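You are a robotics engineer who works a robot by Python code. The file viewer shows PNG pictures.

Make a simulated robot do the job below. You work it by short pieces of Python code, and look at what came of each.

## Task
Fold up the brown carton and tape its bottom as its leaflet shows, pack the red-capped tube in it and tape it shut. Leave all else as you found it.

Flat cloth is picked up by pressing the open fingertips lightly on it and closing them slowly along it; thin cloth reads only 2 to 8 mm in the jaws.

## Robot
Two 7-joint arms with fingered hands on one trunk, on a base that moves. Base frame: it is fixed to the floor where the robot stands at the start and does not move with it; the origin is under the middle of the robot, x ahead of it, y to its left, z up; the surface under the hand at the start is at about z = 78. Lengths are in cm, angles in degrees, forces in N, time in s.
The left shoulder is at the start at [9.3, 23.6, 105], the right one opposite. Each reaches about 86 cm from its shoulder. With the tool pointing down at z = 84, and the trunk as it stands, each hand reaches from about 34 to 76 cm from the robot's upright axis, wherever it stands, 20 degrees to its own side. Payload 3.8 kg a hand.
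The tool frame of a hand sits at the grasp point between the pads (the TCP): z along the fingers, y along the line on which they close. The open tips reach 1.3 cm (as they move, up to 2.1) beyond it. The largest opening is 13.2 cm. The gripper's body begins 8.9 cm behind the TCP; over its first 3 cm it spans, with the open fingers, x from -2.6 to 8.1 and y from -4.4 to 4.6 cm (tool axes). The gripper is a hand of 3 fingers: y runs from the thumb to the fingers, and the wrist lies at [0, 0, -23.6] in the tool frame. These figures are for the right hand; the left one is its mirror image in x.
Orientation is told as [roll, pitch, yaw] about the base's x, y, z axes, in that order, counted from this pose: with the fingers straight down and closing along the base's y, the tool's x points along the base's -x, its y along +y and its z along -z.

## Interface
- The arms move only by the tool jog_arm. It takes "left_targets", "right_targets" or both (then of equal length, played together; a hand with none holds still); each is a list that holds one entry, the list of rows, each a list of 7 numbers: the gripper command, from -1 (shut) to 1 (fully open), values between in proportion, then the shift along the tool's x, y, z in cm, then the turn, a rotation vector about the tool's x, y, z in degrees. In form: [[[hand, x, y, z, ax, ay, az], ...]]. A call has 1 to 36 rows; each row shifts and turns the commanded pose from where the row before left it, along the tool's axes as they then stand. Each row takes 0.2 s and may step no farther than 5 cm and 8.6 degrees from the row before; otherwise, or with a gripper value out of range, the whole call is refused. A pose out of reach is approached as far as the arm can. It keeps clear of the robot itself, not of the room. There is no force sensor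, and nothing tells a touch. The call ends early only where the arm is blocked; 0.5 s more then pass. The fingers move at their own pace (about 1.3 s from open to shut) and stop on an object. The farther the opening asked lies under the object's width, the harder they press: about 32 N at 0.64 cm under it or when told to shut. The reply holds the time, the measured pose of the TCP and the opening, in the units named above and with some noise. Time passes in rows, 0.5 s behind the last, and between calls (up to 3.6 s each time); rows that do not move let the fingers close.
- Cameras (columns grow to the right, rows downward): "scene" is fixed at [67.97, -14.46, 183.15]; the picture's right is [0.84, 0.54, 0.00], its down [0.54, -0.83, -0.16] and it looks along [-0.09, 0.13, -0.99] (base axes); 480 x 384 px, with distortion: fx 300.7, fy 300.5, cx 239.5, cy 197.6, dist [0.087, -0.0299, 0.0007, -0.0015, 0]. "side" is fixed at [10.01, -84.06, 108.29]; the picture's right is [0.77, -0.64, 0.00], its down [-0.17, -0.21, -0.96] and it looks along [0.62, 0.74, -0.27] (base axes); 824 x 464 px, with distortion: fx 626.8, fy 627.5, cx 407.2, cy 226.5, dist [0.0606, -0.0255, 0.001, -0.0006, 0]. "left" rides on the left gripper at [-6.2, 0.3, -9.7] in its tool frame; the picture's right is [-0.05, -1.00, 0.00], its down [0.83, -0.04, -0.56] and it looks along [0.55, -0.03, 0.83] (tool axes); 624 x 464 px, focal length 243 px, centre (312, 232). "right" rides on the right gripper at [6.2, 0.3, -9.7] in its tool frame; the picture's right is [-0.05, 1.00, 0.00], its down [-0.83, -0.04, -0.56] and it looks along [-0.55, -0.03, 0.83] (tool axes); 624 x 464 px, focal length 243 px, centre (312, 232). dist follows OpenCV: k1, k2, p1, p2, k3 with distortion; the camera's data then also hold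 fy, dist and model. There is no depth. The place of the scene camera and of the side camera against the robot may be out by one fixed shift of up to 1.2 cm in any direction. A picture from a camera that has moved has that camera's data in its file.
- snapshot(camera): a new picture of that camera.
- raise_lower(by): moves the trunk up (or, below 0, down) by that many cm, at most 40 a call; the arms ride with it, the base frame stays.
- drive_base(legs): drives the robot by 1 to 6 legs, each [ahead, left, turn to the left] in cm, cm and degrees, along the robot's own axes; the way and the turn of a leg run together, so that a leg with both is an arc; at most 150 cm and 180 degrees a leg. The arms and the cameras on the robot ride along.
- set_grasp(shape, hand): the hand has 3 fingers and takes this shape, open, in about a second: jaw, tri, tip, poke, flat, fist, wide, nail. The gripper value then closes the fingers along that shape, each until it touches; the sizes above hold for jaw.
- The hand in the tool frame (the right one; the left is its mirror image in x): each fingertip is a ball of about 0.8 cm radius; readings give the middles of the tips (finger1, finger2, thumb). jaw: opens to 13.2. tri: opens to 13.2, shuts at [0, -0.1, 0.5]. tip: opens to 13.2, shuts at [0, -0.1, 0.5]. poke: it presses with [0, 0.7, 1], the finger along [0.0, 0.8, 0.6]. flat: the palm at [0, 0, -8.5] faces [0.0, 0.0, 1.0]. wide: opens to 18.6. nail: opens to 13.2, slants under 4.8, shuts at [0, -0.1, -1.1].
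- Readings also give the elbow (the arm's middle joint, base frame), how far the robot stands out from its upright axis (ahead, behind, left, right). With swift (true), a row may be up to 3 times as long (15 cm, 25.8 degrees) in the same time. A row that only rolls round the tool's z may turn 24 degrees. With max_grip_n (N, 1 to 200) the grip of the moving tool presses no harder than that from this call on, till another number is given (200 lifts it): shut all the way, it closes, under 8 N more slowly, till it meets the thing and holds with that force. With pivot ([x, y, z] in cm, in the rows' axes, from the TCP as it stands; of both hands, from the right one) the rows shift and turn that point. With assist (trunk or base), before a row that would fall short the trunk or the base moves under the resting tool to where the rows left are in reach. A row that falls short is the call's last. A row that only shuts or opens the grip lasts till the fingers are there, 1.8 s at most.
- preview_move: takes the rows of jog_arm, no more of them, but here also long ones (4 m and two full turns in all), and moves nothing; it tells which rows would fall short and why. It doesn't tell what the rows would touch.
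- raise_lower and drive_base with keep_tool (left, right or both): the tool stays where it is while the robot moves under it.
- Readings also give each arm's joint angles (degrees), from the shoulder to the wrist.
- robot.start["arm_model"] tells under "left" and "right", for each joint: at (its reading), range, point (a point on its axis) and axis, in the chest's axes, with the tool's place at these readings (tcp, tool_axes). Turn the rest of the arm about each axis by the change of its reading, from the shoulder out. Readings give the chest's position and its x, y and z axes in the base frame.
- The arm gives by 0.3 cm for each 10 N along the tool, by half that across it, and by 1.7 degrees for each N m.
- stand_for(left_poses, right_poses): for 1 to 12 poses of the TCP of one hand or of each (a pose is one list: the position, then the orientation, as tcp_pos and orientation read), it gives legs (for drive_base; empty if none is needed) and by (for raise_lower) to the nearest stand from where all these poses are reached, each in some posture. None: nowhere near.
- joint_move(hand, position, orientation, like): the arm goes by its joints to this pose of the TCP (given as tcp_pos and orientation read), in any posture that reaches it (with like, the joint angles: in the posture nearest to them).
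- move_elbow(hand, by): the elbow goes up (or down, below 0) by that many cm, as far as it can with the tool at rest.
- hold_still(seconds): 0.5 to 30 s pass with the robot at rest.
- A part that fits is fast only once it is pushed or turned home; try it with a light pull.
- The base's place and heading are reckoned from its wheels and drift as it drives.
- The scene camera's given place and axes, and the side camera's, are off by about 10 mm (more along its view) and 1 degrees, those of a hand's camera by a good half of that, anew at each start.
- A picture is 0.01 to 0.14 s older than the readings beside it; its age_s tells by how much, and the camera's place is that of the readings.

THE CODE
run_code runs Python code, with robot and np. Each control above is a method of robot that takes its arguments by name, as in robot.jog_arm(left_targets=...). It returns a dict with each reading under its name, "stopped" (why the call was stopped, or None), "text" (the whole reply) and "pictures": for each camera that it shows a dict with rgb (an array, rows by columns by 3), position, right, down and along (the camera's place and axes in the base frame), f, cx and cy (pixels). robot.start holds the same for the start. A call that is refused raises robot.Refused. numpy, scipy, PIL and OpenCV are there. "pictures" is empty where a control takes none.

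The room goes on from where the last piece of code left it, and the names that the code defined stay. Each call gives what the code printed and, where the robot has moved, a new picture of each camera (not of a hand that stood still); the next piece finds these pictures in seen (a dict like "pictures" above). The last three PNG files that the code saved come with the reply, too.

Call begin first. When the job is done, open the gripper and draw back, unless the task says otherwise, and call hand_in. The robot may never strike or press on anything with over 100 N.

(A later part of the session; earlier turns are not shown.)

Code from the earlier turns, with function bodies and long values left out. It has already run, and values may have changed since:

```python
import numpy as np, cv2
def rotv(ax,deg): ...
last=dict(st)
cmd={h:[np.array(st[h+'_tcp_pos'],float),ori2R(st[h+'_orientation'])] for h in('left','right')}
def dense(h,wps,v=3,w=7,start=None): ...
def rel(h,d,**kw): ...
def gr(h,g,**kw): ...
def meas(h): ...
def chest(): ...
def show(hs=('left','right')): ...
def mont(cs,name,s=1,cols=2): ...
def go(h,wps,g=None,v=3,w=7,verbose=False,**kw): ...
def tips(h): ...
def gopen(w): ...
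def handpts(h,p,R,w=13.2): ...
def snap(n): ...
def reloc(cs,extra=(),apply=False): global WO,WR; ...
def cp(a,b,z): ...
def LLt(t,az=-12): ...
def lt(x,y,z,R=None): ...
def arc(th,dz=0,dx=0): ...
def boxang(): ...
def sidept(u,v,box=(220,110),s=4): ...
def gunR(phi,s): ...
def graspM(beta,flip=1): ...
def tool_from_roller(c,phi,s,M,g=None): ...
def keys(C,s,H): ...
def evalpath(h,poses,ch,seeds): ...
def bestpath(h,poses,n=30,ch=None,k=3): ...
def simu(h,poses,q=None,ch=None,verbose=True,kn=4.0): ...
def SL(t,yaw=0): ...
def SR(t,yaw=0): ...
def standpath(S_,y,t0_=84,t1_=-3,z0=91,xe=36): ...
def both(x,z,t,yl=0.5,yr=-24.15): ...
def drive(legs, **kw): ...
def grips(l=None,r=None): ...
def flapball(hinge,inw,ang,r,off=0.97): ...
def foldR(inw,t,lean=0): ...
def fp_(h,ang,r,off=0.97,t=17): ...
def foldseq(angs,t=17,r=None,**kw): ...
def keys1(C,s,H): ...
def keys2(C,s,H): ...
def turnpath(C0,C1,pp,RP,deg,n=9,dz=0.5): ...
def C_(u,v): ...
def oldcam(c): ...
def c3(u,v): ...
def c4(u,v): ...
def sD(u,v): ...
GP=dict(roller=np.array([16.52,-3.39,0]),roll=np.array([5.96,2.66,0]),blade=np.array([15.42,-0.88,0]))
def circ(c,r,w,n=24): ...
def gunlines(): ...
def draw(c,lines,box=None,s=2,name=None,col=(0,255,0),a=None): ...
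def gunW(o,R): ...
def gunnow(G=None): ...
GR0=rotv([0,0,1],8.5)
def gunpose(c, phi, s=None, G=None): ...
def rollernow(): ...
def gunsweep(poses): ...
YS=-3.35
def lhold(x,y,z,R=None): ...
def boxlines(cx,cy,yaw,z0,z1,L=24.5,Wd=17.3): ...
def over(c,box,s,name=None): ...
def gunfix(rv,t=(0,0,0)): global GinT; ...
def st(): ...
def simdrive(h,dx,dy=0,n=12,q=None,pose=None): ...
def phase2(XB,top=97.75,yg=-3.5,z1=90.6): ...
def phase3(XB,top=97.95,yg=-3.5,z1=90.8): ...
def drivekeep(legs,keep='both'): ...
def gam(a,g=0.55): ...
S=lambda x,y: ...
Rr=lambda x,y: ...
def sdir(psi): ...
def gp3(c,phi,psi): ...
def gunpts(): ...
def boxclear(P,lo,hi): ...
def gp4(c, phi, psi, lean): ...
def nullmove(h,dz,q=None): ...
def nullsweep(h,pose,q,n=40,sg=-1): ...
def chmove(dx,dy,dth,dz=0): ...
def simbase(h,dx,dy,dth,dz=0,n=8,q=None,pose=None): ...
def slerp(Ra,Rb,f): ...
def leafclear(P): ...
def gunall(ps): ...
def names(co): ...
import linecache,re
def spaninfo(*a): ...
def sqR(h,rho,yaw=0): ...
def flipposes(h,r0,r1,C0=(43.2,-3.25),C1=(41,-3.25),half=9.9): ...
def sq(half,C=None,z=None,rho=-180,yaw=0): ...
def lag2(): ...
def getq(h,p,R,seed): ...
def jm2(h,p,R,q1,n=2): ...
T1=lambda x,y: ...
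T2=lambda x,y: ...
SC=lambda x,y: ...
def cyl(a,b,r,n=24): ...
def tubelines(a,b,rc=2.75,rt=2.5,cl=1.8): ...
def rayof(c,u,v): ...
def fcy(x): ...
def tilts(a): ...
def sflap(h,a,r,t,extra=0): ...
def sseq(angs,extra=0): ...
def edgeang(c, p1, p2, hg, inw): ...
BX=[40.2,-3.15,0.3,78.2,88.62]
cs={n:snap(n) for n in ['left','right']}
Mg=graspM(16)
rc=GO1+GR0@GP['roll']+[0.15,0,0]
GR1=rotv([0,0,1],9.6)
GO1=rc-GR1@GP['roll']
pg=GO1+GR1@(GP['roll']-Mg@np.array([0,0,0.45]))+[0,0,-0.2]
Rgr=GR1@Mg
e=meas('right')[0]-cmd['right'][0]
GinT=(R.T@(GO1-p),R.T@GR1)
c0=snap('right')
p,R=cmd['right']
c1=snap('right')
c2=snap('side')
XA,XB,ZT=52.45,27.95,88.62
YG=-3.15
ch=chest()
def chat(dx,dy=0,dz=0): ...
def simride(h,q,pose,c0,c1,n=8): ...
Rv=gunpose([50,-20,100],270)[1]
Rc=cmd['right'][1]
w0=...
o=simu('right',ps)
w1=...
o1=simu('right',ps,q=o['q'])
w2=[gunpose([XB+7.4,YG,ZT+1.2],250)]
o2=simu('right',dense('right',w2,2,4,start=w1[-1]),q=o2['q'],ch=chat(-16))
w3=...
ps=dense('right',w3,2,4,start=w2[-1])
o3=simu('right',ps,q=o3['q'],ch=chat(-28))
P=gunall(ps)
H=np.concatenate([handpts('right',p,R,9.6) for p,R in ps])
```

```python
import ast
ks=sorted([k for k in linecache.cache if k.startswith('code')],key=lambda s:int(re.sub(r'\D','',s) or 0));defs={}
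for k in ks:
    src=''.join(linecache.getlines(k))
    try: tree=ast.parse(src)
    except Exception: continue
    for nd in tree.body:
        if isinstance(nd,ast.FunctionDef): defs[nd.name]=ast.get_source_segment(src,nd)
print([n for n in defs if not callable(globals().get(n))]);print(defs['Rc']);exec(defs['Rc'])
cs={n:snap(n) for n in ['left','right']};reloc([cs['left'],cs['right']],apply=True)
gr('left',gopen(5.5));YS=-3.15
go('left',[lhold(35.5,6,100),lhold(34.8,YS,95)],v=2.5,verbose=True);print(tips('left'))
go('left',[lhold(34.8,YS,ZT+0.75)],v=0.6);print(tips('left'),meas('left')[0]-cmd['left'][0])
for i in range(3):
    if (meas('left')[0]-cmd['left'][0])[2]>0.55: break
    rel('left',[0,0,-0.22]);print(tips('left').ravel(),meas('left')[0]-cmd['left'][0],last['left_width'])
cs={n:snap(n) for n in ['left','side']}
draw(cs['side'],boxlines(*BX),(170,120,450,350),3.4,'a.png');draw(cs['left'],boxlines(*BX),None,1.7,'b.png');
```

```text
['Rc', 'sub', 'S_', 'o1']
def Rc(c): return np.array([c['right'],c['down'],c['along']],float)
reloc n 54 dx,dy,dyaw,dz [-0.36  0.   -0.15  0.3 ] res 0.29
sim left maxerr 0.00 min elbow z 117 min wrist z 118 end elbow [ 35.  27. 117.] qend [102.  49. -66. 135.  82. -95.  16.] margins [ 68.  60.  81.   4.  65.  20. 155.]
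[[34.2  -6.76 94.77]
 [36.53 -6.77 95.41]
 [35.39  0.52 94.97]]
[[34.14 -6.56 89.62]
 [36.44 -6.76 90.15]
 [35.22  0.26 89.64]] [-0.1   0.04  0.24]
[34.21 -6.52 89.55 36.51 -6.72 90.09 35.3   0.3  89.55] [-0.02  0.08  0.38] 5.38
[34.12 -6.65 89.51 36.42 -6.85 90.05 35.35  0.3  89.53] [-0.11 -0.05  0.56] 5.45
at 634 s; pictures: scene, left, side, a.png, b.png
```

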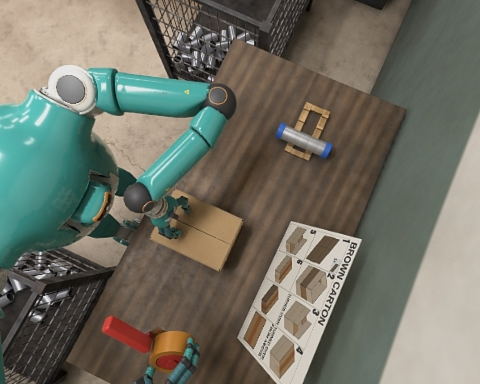

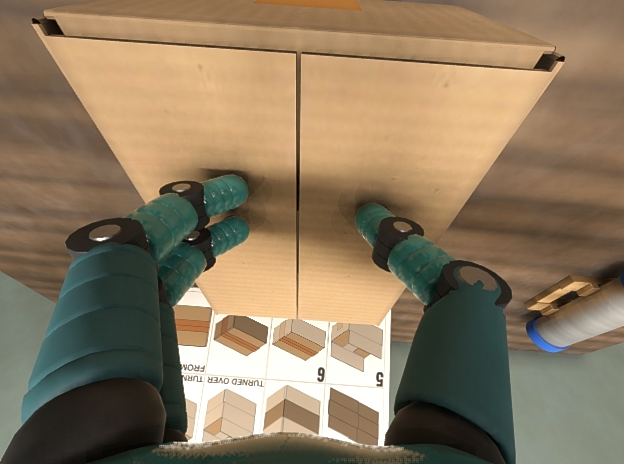

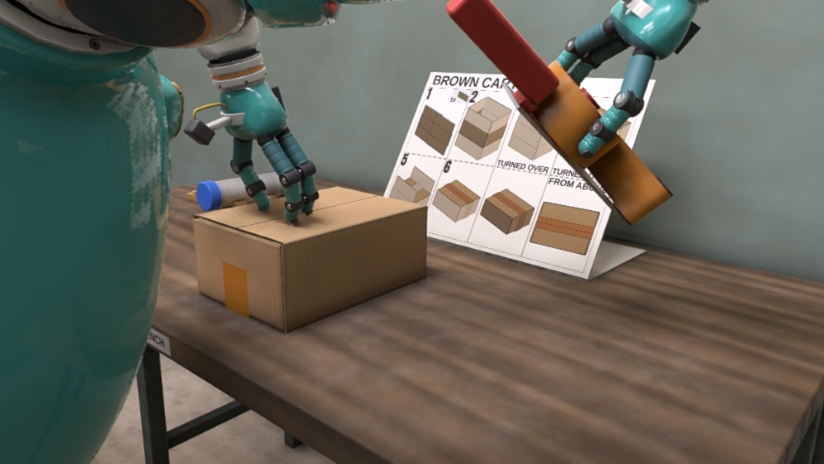

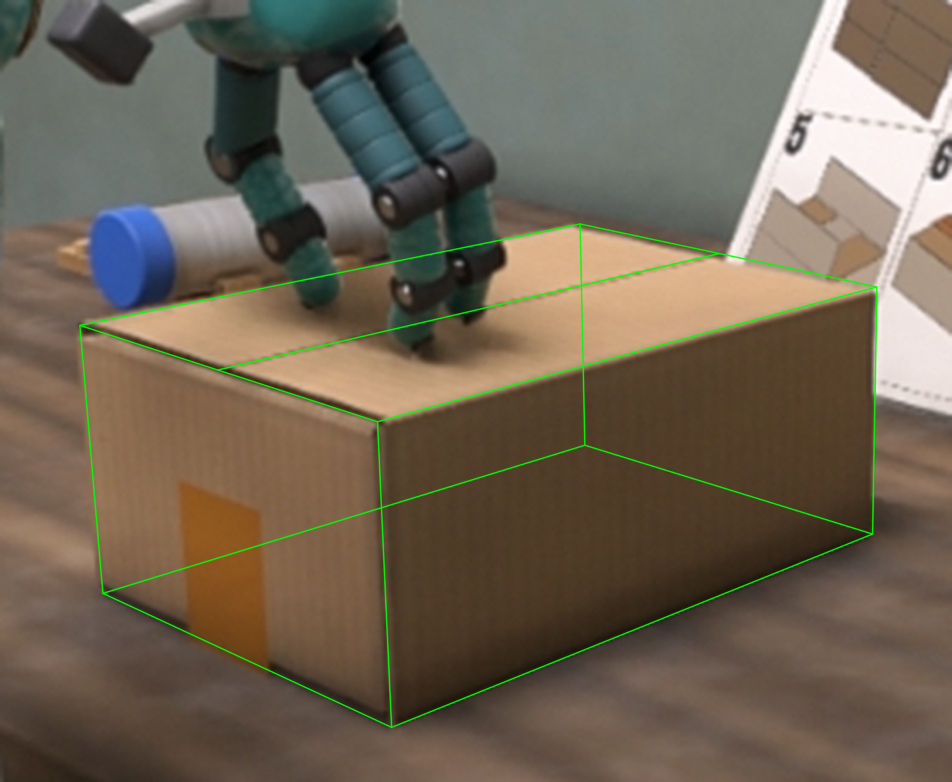

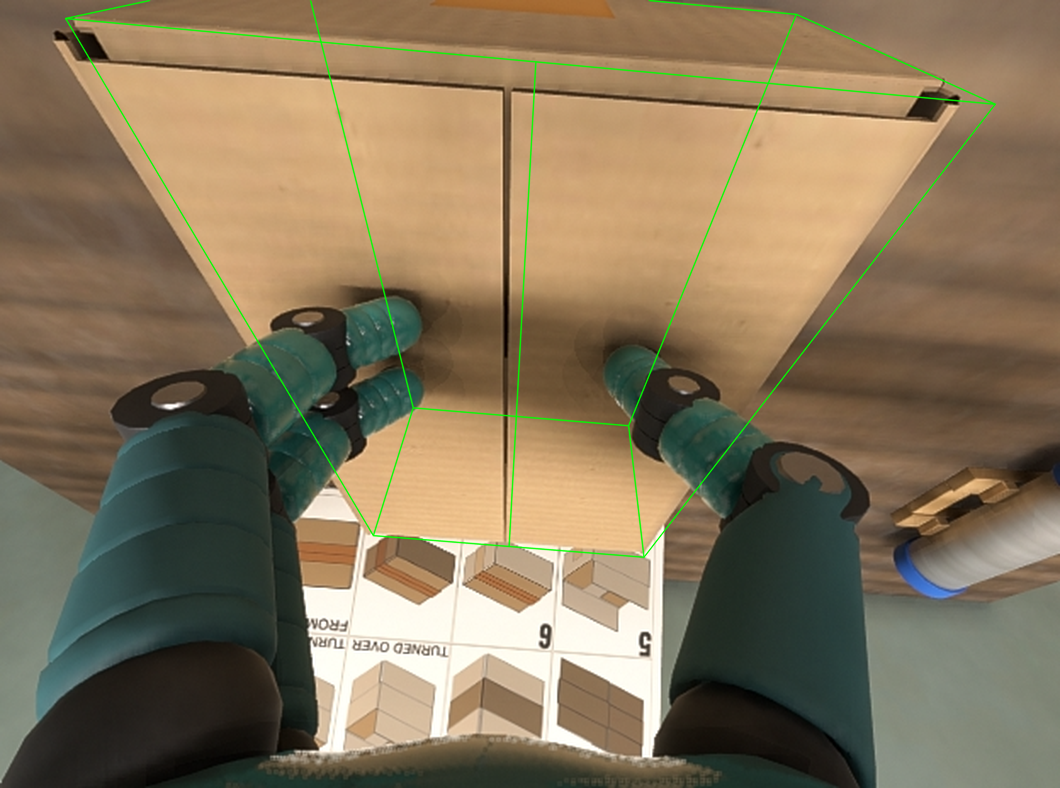

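```python
import inspect, linecache
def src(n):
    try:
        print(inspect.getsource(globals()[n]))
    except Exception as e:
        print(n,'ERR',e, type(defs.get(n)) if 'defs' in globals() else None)
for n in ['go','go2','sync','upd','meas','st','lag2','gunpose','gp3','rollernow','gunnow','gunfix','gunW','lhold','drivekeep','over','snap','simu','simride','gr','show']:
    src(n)
print(w0)
```

```text
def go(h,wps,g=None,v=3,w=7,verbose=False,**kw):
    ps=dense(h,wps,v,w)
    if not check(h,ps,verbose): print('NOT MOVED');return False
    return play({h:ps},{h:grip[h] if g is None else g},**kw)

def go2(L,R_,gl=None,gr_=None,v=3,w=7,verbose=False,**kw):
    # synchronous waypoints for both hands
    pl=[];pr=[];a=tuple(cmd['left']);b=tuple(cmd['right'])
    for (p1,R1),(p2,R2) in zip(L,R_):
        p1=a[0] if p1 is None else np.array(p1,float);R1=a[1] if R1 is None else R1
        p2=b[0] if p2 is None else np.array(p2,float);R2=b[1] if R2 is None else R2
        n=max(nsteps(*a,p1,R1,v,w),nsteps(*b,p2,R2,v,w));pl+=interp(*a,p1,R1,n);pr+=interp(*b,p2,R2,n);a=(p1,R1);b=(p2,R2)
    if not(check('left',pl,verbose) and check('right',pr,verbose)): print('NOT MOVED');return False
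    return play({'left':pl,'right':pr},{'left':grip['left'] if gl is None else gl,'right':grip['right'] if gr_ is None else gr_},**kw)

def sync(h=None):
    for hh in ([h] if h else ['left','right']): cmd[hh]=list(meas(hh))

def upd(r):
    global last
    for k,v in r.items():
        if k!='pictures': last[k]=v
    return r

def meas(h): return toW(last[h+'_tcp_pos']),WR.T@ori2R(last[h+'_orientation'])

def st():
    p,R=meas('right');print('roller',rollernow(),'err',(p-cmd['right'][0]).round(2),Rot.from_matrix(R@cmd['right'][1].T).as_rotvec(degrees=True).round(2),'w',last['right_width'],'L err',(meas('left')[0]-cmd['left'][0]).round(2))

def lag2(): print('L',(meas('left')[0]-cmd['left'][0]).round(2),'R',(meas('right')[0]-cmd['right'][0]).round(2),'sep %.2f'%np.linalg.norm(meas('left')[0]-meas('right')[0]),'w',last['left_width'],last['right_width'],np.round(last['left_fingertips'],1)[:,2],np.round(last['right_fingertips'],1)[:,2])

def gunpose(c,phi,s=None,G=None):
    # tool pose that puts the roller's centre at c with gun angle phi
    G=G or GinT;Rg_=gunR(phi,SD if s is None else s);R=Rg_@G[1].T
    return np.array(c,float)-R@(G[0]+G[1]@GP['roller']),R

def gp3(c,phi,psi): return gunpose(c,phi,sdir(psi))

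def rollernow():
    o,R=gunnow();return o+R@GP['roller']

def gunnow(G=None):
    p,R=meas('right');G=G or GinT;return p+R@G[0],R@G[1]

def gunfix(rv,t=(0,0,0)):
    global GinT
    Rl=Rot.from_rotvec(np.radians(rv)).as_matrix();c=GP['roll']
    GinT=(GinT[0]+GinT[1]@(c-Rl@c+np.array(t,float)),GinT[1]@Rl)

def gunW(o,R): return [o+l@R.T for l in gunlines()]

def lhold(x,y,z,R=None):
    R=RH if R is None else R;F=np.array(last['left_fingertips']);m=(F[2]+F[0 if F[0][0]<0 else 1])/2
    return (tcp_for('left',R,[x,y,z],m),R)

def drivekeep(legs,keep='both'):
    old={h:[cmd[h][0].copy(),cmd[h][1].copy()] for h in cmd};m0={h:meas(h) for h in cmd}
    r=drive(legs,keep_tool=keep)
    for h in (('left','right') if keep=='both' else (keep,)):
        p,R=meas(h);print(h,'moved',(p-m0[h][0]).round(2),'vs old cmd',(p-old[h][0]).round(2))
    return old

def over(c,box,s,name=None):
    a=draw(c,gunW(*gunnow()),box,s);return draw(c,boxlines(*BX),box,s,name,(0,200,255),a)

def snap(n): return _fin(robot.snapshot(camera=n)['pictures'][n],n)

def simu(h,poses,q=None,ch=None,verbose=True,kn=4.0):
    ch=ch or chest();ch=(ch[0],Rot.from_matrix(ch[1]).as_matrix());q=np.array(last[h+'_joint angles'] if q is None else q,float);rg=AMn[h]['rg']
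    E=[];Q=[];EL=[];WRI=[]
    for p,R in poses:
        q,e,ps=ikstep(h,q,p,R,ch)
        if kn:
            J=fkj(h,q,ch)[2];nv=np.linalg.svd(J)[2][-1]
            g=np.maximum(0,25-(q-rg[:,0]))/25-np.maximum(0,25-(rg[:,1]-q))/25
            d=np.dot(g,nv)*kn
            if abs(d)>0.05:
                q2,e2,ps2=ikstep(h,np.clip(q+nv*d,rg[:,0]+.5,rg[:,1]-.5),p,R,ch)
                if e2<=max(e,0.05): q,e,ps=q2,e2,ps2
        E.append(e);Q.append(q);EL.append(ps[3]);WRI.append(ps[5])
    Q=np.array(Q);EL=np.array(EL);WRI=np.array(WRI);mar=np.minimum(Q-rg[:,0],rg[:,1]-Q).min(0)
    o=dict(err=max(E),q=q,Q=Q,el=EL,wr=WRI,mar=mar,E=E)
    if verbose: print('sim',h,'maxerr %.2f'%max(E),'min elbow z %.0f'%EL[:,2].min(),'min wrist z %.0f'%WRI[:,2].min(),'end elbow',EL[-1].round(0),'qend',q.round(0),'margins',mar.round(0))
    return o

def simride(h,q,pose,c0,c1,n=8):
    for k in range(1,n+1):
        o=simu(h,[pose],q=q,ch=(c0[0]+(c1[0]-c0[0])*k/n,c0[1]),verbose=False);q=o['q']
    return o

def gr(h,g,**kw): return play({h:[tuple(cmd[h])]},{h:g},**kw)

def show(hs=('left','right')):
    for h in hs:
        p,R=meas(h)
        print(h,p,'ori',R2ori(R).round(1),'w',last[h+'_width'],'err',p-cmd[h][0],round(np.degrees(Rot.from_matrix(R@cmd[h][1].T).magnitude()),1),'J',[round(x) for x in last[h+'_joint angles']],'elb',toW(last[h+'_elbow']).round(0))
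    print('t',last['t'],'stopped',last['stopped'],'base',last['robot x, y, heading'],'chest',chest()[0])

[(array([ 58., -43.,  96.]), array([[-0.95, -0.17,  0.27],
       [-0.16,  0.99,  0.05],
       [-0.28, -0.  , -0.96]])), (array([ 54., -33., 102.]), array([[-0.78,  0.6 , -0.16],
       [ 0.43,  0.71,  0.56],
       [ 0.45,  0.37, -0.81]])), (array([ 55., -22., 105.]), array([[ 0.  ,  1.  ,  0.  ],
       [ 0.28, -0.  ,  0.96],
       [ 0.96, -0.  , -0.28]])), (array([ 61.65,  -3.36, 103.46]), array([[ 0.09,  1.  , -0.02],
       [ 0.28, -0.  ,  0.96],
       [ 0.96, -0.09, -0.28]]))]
at 634 s; pictures: none, as the robot has not moved
```

```python
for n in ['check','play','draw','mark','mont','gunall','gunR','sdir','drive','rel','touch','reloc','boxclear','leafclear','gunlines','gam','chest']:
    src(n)
show()
print(GP, GinT, cmd)
for c in ['scene','side','left','right']:
    globals()['c_'+c]=snap(c)
```

```text
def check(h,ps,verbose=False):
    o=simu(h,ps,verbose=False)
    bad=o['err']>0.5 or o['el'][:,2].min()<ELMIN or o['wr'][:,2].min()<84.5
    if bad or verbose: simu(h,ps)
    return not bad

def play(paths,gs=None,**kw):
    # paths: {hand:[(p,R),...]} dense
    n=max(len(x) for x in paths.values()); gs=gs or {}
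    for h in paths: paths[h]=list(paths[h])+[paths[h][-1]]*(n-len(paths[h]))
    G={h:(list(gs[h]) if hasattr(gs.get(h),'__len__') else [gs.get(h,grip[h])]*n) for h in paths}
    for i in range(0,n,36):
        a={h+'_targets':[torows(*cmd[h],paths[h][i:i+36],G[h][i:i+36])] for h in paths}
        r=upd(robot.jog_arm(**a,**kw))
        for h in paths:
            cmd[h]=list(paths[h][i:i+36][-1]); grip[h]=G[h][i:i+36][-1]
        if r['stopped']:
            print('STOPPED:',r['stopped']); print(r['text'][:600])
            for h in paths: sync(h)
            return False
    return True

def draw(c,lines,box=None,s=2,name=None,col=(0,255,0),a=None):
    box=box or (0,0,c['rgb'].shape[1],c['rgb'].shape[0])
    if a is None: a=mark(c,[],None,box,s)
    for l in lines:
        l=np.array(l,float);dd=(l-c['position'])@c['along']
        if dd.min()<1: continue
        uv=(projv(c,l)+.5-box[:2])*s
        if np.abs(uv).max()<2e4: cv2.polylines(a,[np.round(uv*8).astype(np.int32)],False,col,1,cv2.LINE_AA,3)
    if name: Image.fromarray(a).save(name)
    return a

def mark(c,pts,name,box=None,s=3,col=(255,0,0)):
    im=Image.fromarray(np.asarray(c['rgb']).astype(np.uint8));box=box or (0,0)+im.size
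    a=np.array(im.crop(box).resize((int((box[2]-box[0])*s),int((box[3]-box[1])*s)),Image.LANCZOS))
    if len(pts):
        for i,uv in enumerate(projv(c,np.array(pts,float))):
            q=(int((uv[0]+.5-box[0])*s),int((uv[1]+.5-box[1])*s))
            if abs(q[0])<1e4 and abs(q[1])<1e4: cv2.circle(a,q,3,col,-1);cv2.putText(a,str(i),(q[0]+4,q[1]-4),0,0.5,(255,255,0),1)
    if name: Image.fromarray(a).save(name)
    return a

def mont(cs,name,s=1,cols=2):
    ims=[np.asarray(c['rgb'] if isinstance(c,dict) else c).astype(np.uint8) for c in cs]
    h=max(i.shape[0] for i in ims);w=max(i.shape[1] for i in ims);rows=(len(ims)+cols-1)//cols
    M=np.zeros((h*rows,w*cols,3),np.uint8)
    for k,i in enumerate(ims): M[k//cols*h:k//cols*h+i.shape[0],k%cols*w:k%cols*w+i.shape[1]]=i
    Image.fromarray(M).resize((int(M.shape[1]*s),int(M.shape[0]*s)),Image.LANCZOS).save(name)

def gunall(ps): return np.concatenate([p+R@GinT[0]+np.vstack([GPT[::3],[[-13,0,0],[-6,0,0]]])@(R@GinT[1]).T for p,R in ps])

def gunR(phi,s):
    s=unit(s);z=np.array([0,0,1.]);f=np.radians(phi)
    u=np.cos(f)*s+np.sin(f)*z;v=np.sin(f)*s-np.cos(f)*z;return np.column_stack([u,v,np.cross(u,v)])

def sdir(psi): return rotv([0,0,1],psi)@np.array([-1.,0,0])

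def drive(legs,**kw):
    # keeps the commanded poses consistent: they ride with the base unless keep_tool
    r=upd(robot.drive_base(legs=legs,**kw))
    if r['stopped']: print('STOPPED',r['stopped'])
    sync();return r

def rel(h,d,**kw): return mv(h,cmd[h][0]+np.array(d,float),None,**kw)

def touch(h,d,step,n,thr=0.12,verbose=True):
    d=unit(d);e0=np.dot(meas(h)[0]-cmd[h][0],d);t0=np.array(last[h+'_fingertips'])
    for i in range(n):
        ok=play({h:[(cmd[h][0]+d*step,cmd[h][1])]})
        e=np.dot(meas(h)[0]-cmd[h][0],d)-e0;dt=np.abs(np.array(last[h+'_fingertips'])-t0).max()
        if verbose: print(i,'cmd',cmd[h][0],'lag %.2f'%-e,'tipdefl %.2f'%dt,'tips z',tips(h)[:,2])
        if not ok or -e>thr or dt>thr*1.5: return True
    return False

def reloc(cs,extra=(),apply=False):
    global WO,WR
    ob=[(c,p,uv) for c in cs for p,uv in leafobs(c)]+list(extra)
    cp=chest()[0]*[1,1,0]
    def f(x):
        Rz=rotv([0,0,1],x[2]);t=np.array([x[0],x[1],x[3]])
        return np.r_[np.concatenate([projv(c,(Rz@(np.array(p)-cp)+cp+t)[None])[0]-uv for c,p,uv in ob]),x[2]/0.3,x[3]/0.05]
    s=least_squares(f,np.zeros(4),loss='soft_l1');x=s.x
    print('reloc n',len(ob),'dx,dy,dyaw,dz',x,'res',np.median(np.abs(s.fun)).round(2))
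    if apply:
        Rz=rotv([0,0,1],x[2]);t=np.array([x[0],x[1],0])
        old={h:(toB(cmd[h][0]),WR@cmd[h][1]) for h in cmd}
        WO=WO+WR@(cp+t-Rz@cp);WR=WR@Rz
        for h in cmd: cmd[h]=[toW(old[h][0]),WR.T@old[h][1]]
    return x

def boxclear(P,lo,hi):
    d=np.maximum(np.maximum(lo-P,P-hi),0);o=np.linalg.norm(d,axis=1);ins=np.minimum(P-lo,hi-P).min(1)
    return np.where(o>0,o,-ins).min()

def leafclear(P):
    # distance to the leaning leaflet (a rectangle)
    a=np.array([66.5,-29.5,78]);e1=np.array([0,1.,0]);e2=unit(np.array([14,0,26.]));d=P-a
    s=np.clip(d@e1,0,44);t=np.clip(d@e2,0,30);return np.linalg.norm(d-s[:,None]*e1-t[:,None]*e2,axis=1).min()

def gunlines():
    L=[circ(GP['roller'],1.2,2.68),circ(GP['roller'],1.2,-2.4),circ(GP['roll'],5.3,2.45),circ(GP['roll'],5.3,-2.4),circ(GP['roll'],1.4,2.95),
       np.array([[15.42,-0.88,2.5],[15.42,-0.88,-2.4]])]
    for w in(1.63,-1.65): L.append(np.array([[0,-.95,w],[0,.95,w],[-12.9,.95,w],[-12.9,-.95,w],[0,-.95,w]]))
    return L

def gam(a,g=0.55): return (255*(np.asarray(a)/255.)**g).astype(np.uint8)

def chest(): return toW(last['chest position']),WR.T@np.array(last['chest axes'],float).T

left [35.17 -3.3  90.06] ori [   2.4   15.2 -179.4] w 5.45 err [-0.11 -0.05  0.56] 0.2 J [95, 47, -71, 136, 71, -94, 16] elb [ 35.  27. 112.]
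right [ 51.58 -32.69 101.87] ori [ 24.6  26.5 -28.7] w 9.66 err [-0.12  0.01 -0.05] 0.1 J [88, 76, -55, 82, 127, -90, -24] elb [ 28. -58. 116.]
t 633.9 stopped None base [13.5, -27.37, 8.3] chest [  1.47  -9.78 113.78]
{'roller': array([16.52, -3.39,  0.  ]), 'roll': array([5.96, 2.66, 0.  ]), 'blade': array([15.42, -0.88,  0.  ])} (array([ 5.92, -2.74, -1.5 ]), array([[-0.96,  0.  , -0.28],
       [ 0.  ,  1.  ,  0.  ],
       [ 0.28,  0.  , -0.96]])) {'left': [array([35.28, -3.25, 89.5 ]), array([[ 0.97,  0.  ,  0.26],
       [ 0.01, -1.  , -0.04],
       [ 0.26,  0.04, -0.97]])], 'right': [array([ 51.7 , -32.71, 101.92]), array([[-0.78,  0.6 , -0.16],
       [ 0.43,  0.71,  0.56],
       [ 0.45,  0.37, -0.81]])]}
at 634 s; pictures: none, as the robot has not moved
```

```python
over(c_scene,(0,0,480,384),2,'a.png');over(c_side,(0,0,824,464),1.5,'b.png');mont([c_left,c_right],'c.png')
```

```text
at 634 s; pictures: a.png, b.png, c.png
```

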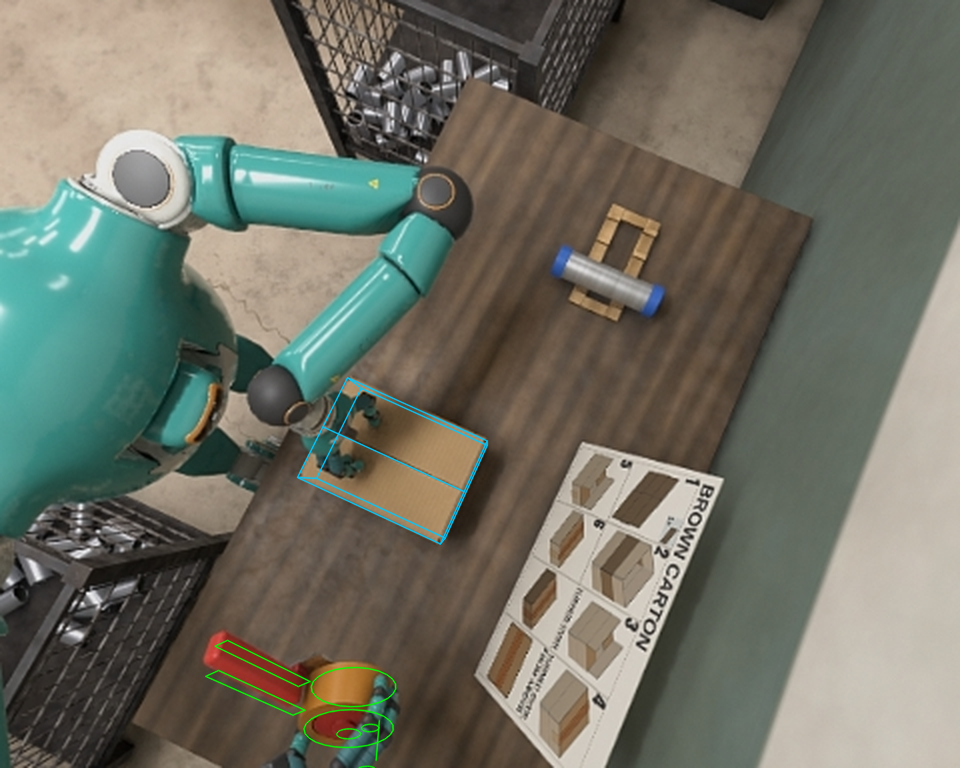

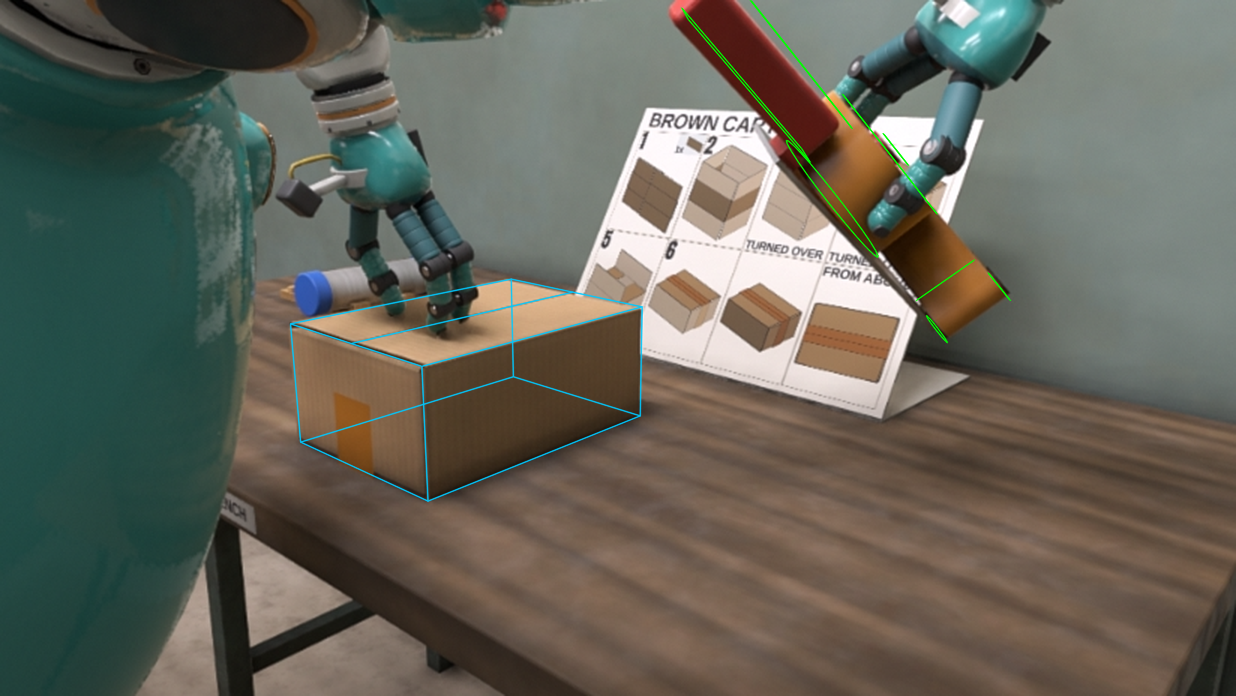

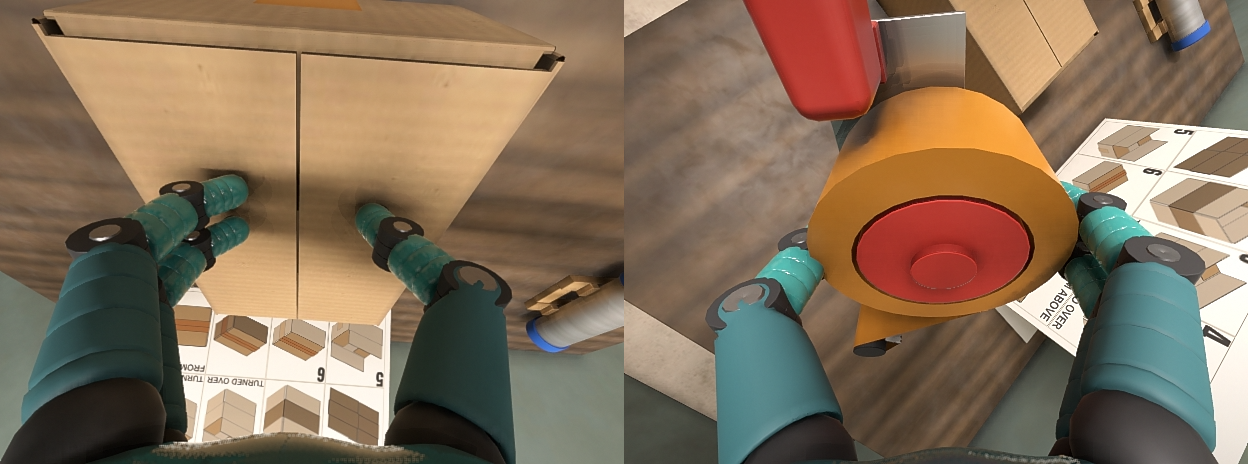

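```python
YG=-3.35
wA=[(np.array([53,-22,105.]),w0[2][1]),gunpose([XA+2.2,YG,ZT+5],275)]
ps=dense('right',wA,3,7);o=simu('right',ps)
P=gunall(ps);print('leaf',leafclear(P),'box',boxclear(P,np.array([XB,-3.15-8.3,78]),np.array([XA,-3.15+8.3,ZT])))
P2=gunall(ps[-1:]);print(P2.min(0),P2.max(0))
print(tips('left'))
go('right',wA,v=2.5,w=6);show()
for c in ['scene','side','left','right']:
    globals()['c_'+c]=snap(c)
over(c_scene,(100,130,340,340),4,'a.png');over(c_side,(150,0,600,340),2.5,'b.png');mont([over(c_left,(0,0,624,464),1),over(c_right,(0,0,624,464),1)],'c.png',1.3)
```

```text
sim right maxerr 0.00 min elbow z 109 min wrist z 110 end elbow [ 37. -43. 109.] qend [ 89.  42. -56.  62. 143. -56.  22.] margins [ 81.  65.  91.  54.   9.  26. 150.]
leaf 11.442198946046906 box 4.011576569091774
[53.4  -6.05 92.37] [ 66.98  -0.25 122.73]
[[34.12 -6.65 89.51]
 [36.42 -6.85 90.05]
 [35.35  0.3  89.53]]
left [35.36 -3.48 89.97] ori [   2.8   15.3 -179.1] w 5.08 err [ 0.08 -0.23  0.47] 0.6 J [95, 47, -70, 136, 71, -93, 17] elb [ 35.  27. 112.]
right [ 61.6   -3.5  103.49] ori [ -17.2   73.2 -106.5] w 9.63 err [-0.05  0.06  0.03] 0.3 J [86, 40, -49, 62, 136, -58, 25] elb [ 37. -42. 107.]
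t 639.1 stopped None base [13.5, -27.37, 8.3] chest [  1.51  -9.78 113.73]
at 639 s; pictures: scene, right, left, side, a.png, b.png, c.png
```

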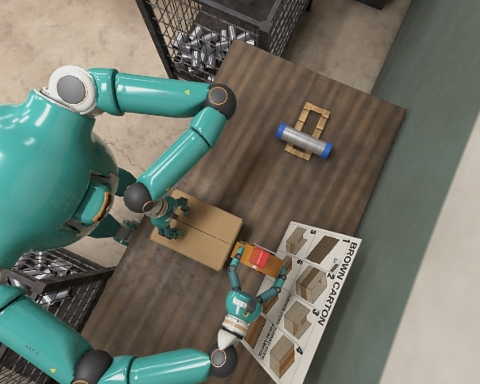

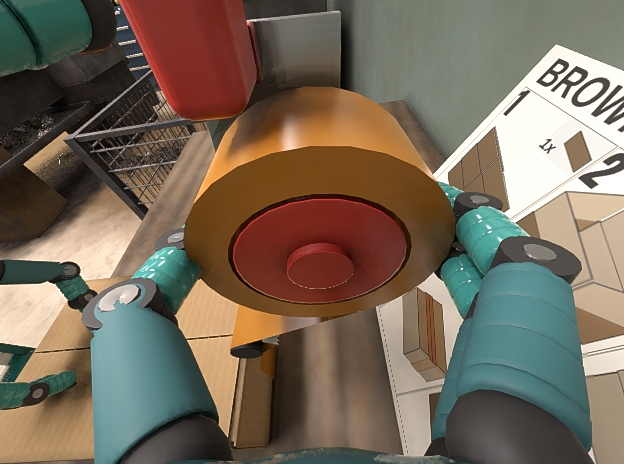

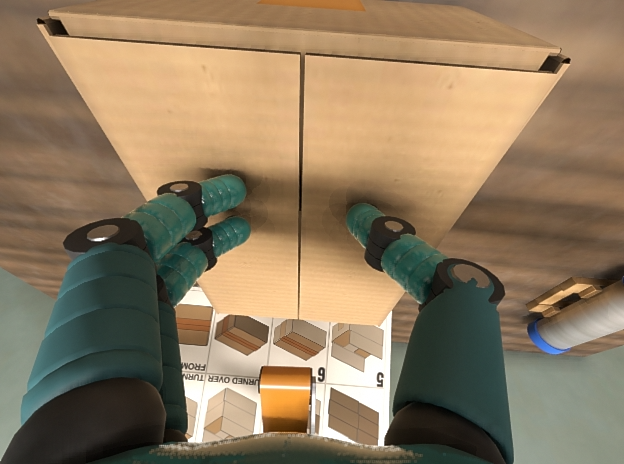

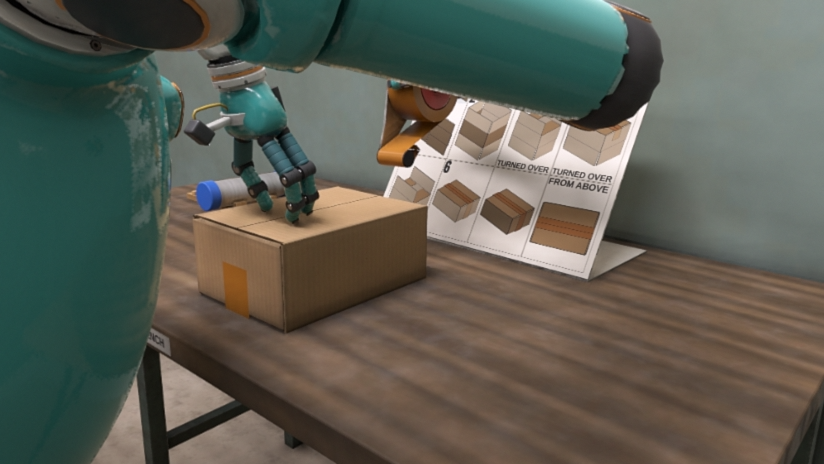

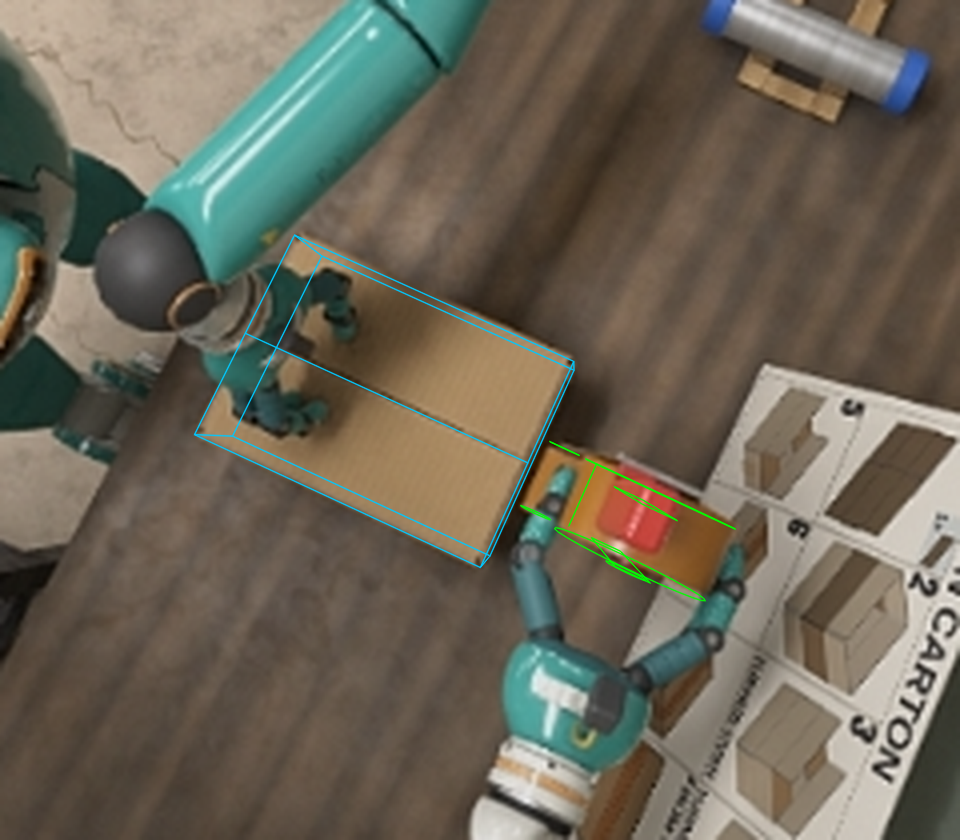

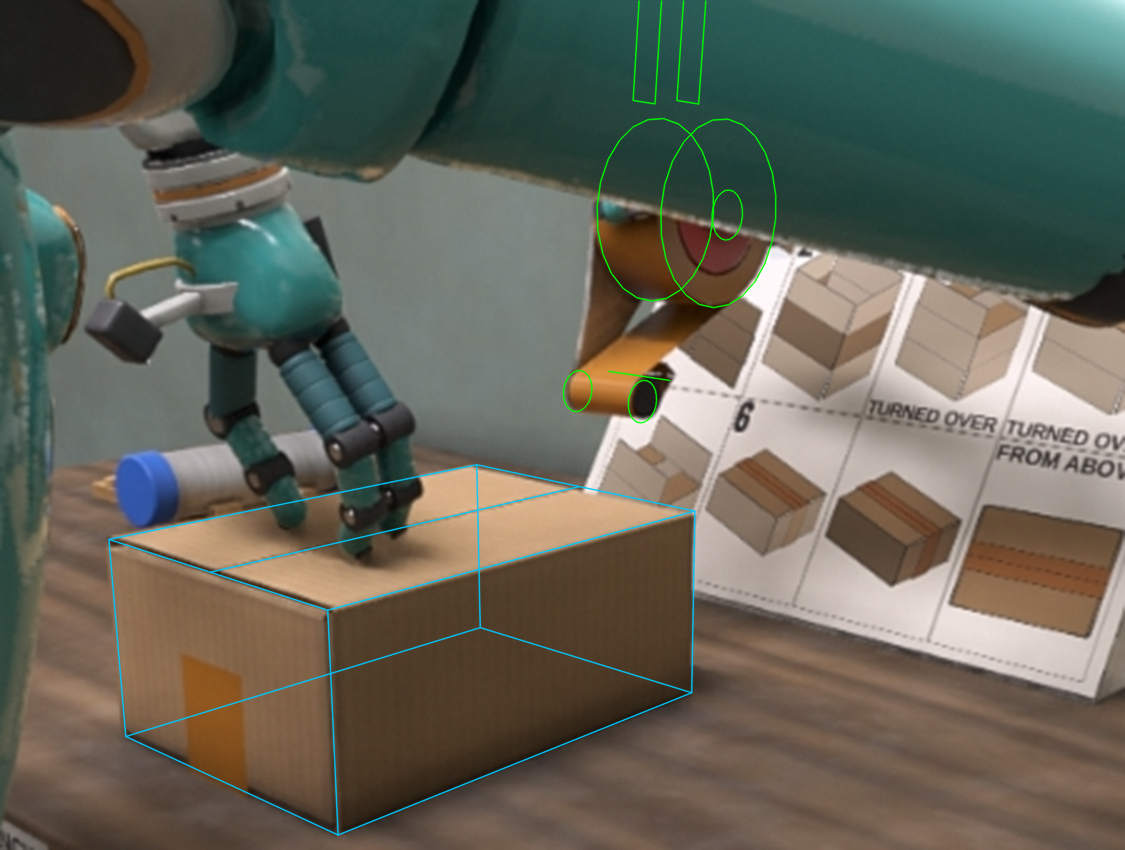

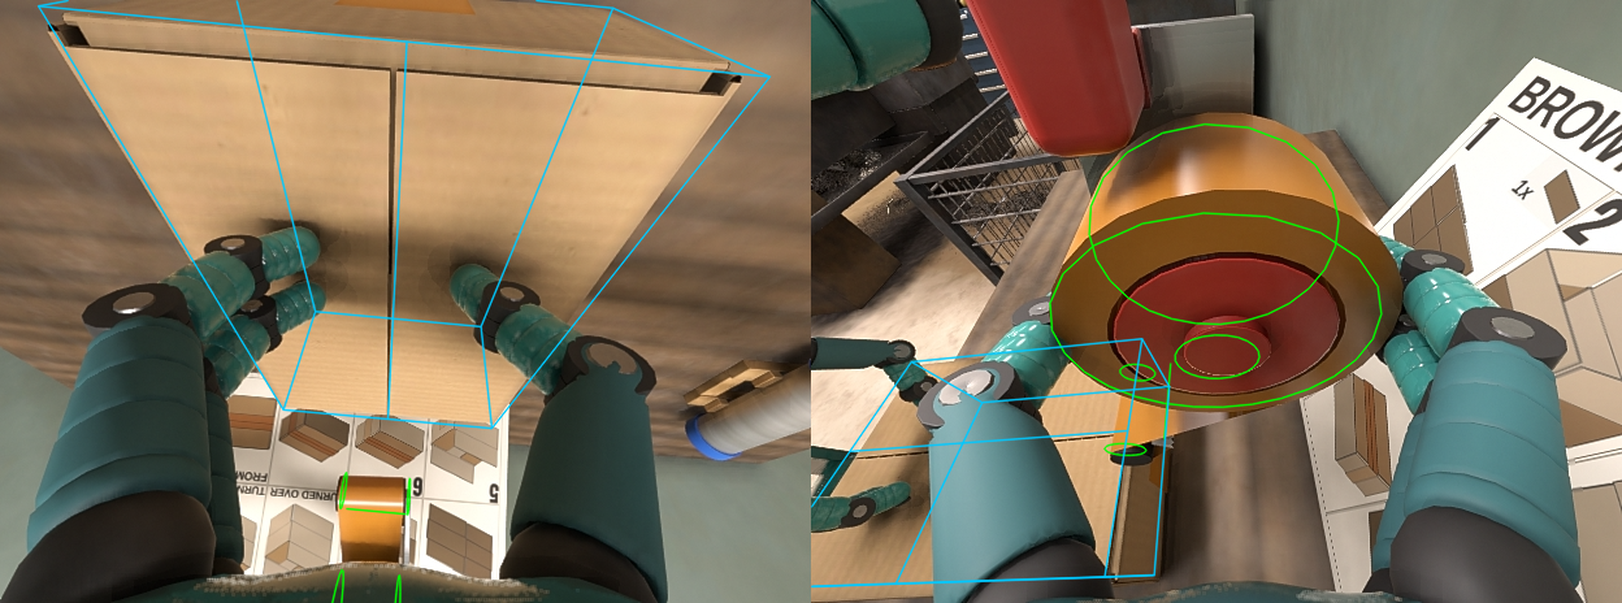

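```python
wB=[gunpose([XA+2.4,YG,ZT],275),gunpose([XA+2.3,YG,ZT-5.9],275)]
ps=dense('right',wB,3,7);o=simu('right',ps)
P=gunall(ps);print('leaf',leafclear(P),'box',boxclear(P,np.array([XB,-3.15-8.3,78]),np.array([XA,-3.15+8.3,ZT])),P.min(0))
go('right',wB,v=1.5,w=6);st()
for c in ['scene','side','left','right']:
    globals()['c_'+c]=snap(c)
over(c_scene,(150,180,320,330),5,'a.png');over(c_side,(300,100,520,320),4,'b.png');over(c_right,(100,200,420,464),3,'c.png')
```

```text
sim right maxerr 0.00 min elbow z 102 min wrist z 99 end elbow [ 36. -40. 102.] qend [ 79.  33. -49.  53. 135. -59.  12.] margins [ 86.  56.  98.  51.  29.  56. 150.]
leaf 6.186463764973001 box 1.0547566273853164 [53.5  -6.05 81.47]
roller [54.8  -3.35 82.66] err [ 0.02 -0.01 -0.03] [ 0.22 -0.21  0.23] w 9.63 L err [ 0.07 -0.23  0.48]
at 641 s; pictures: scene, right, side, a.png, b.png, c.png
```

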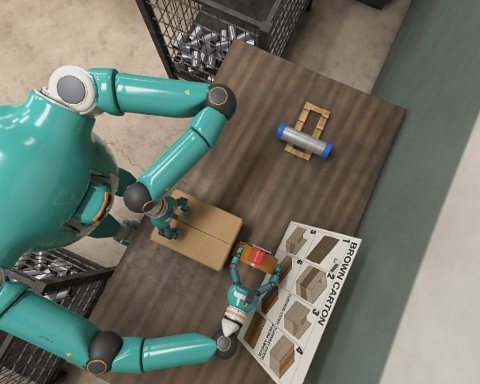

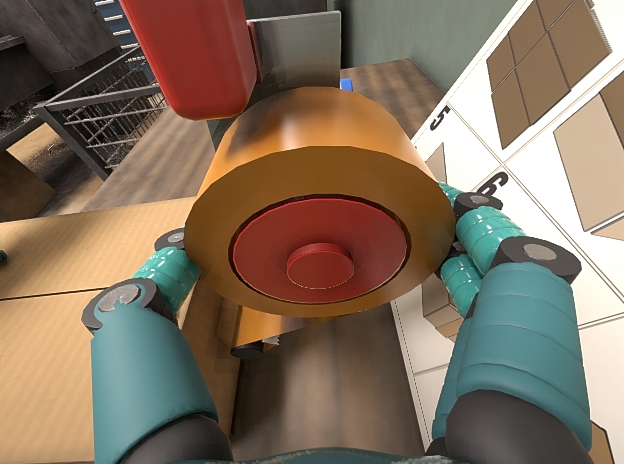

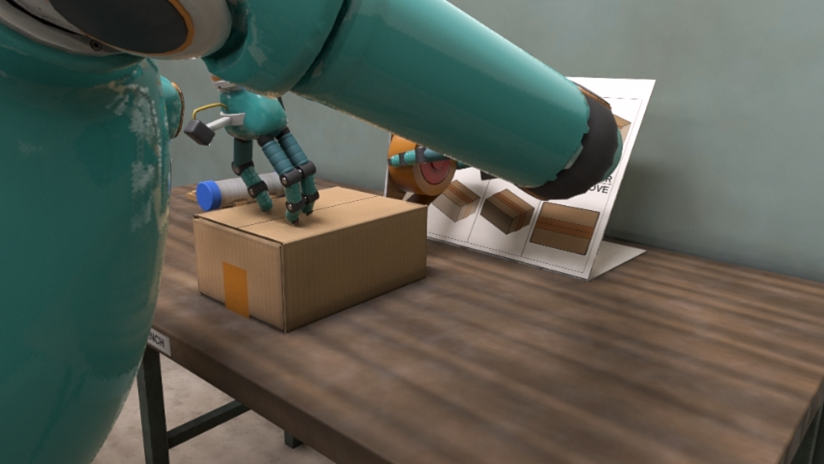

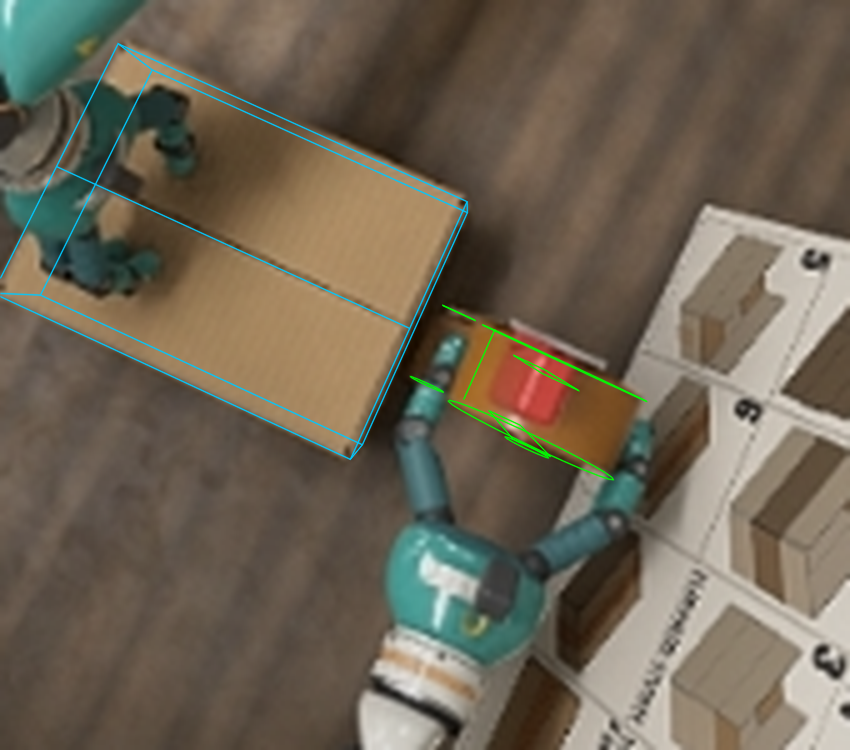

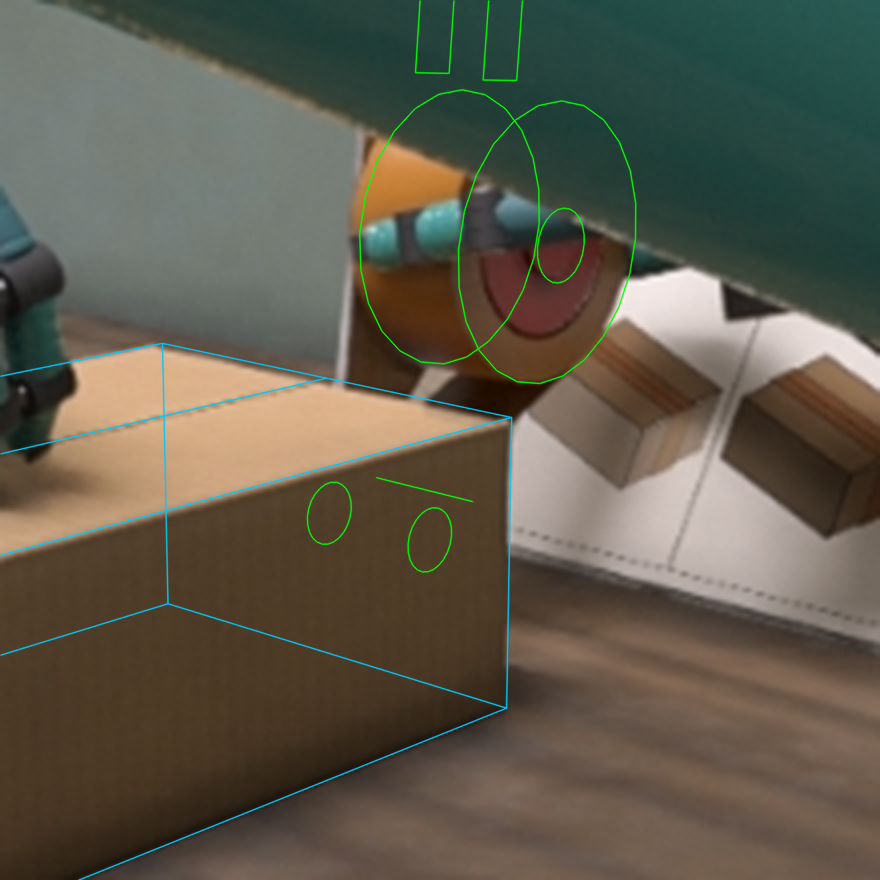

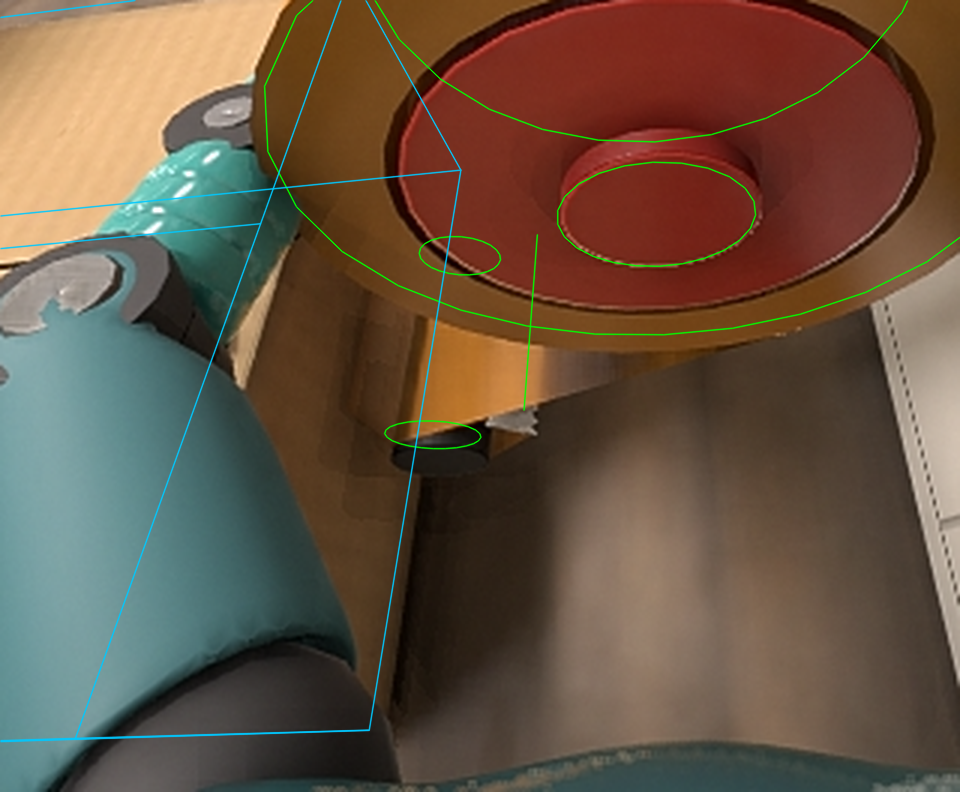

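```python
for dx in [1.8,1.5,1.25,1.0,0.75]:
    go('right',[gunpose([XA+dx,YG,ZT-5.9],275)],v=0.4);print(dx,end=' ');st()
```

```text
1.8 roller [54.12 -3.42 82.78] err [-0.09 -0.02  0.04] [-0.18  0.22  0.09] w 9.63 L err [ 0.08 -0.22  0.48]
1.5 roller [53.86 -3.45 82.66] err [-0.06 -0.07 -0.08] [-0.19  0.19 -0.01] w 9.63 L err [ 0.08 -0.22  0.48]
1.25 roller [53.74 -3.43 82.62] err [ 0.05 -0.08 -0.1 ] [-0.02  0.04  0.  ] w 9.63 L err [ 0.08 -0.22  0.48]
1.0 roller [53.66 -3.33 82.51] err [ 0.12  0.01 -0.14] [ 0.02 -0.52 -0.02] w 9.65 L err [ 0.09 -0.22  0.48]
0.75 roller [53.81 -3.39 82.58] err [ 0.45 -0.05 -0.03] [-0.08 -0.91 -0.16] w 9.64 L err [ 0.09 -0.22  0.48]
at 644 s; pictures: scene, right, side
```

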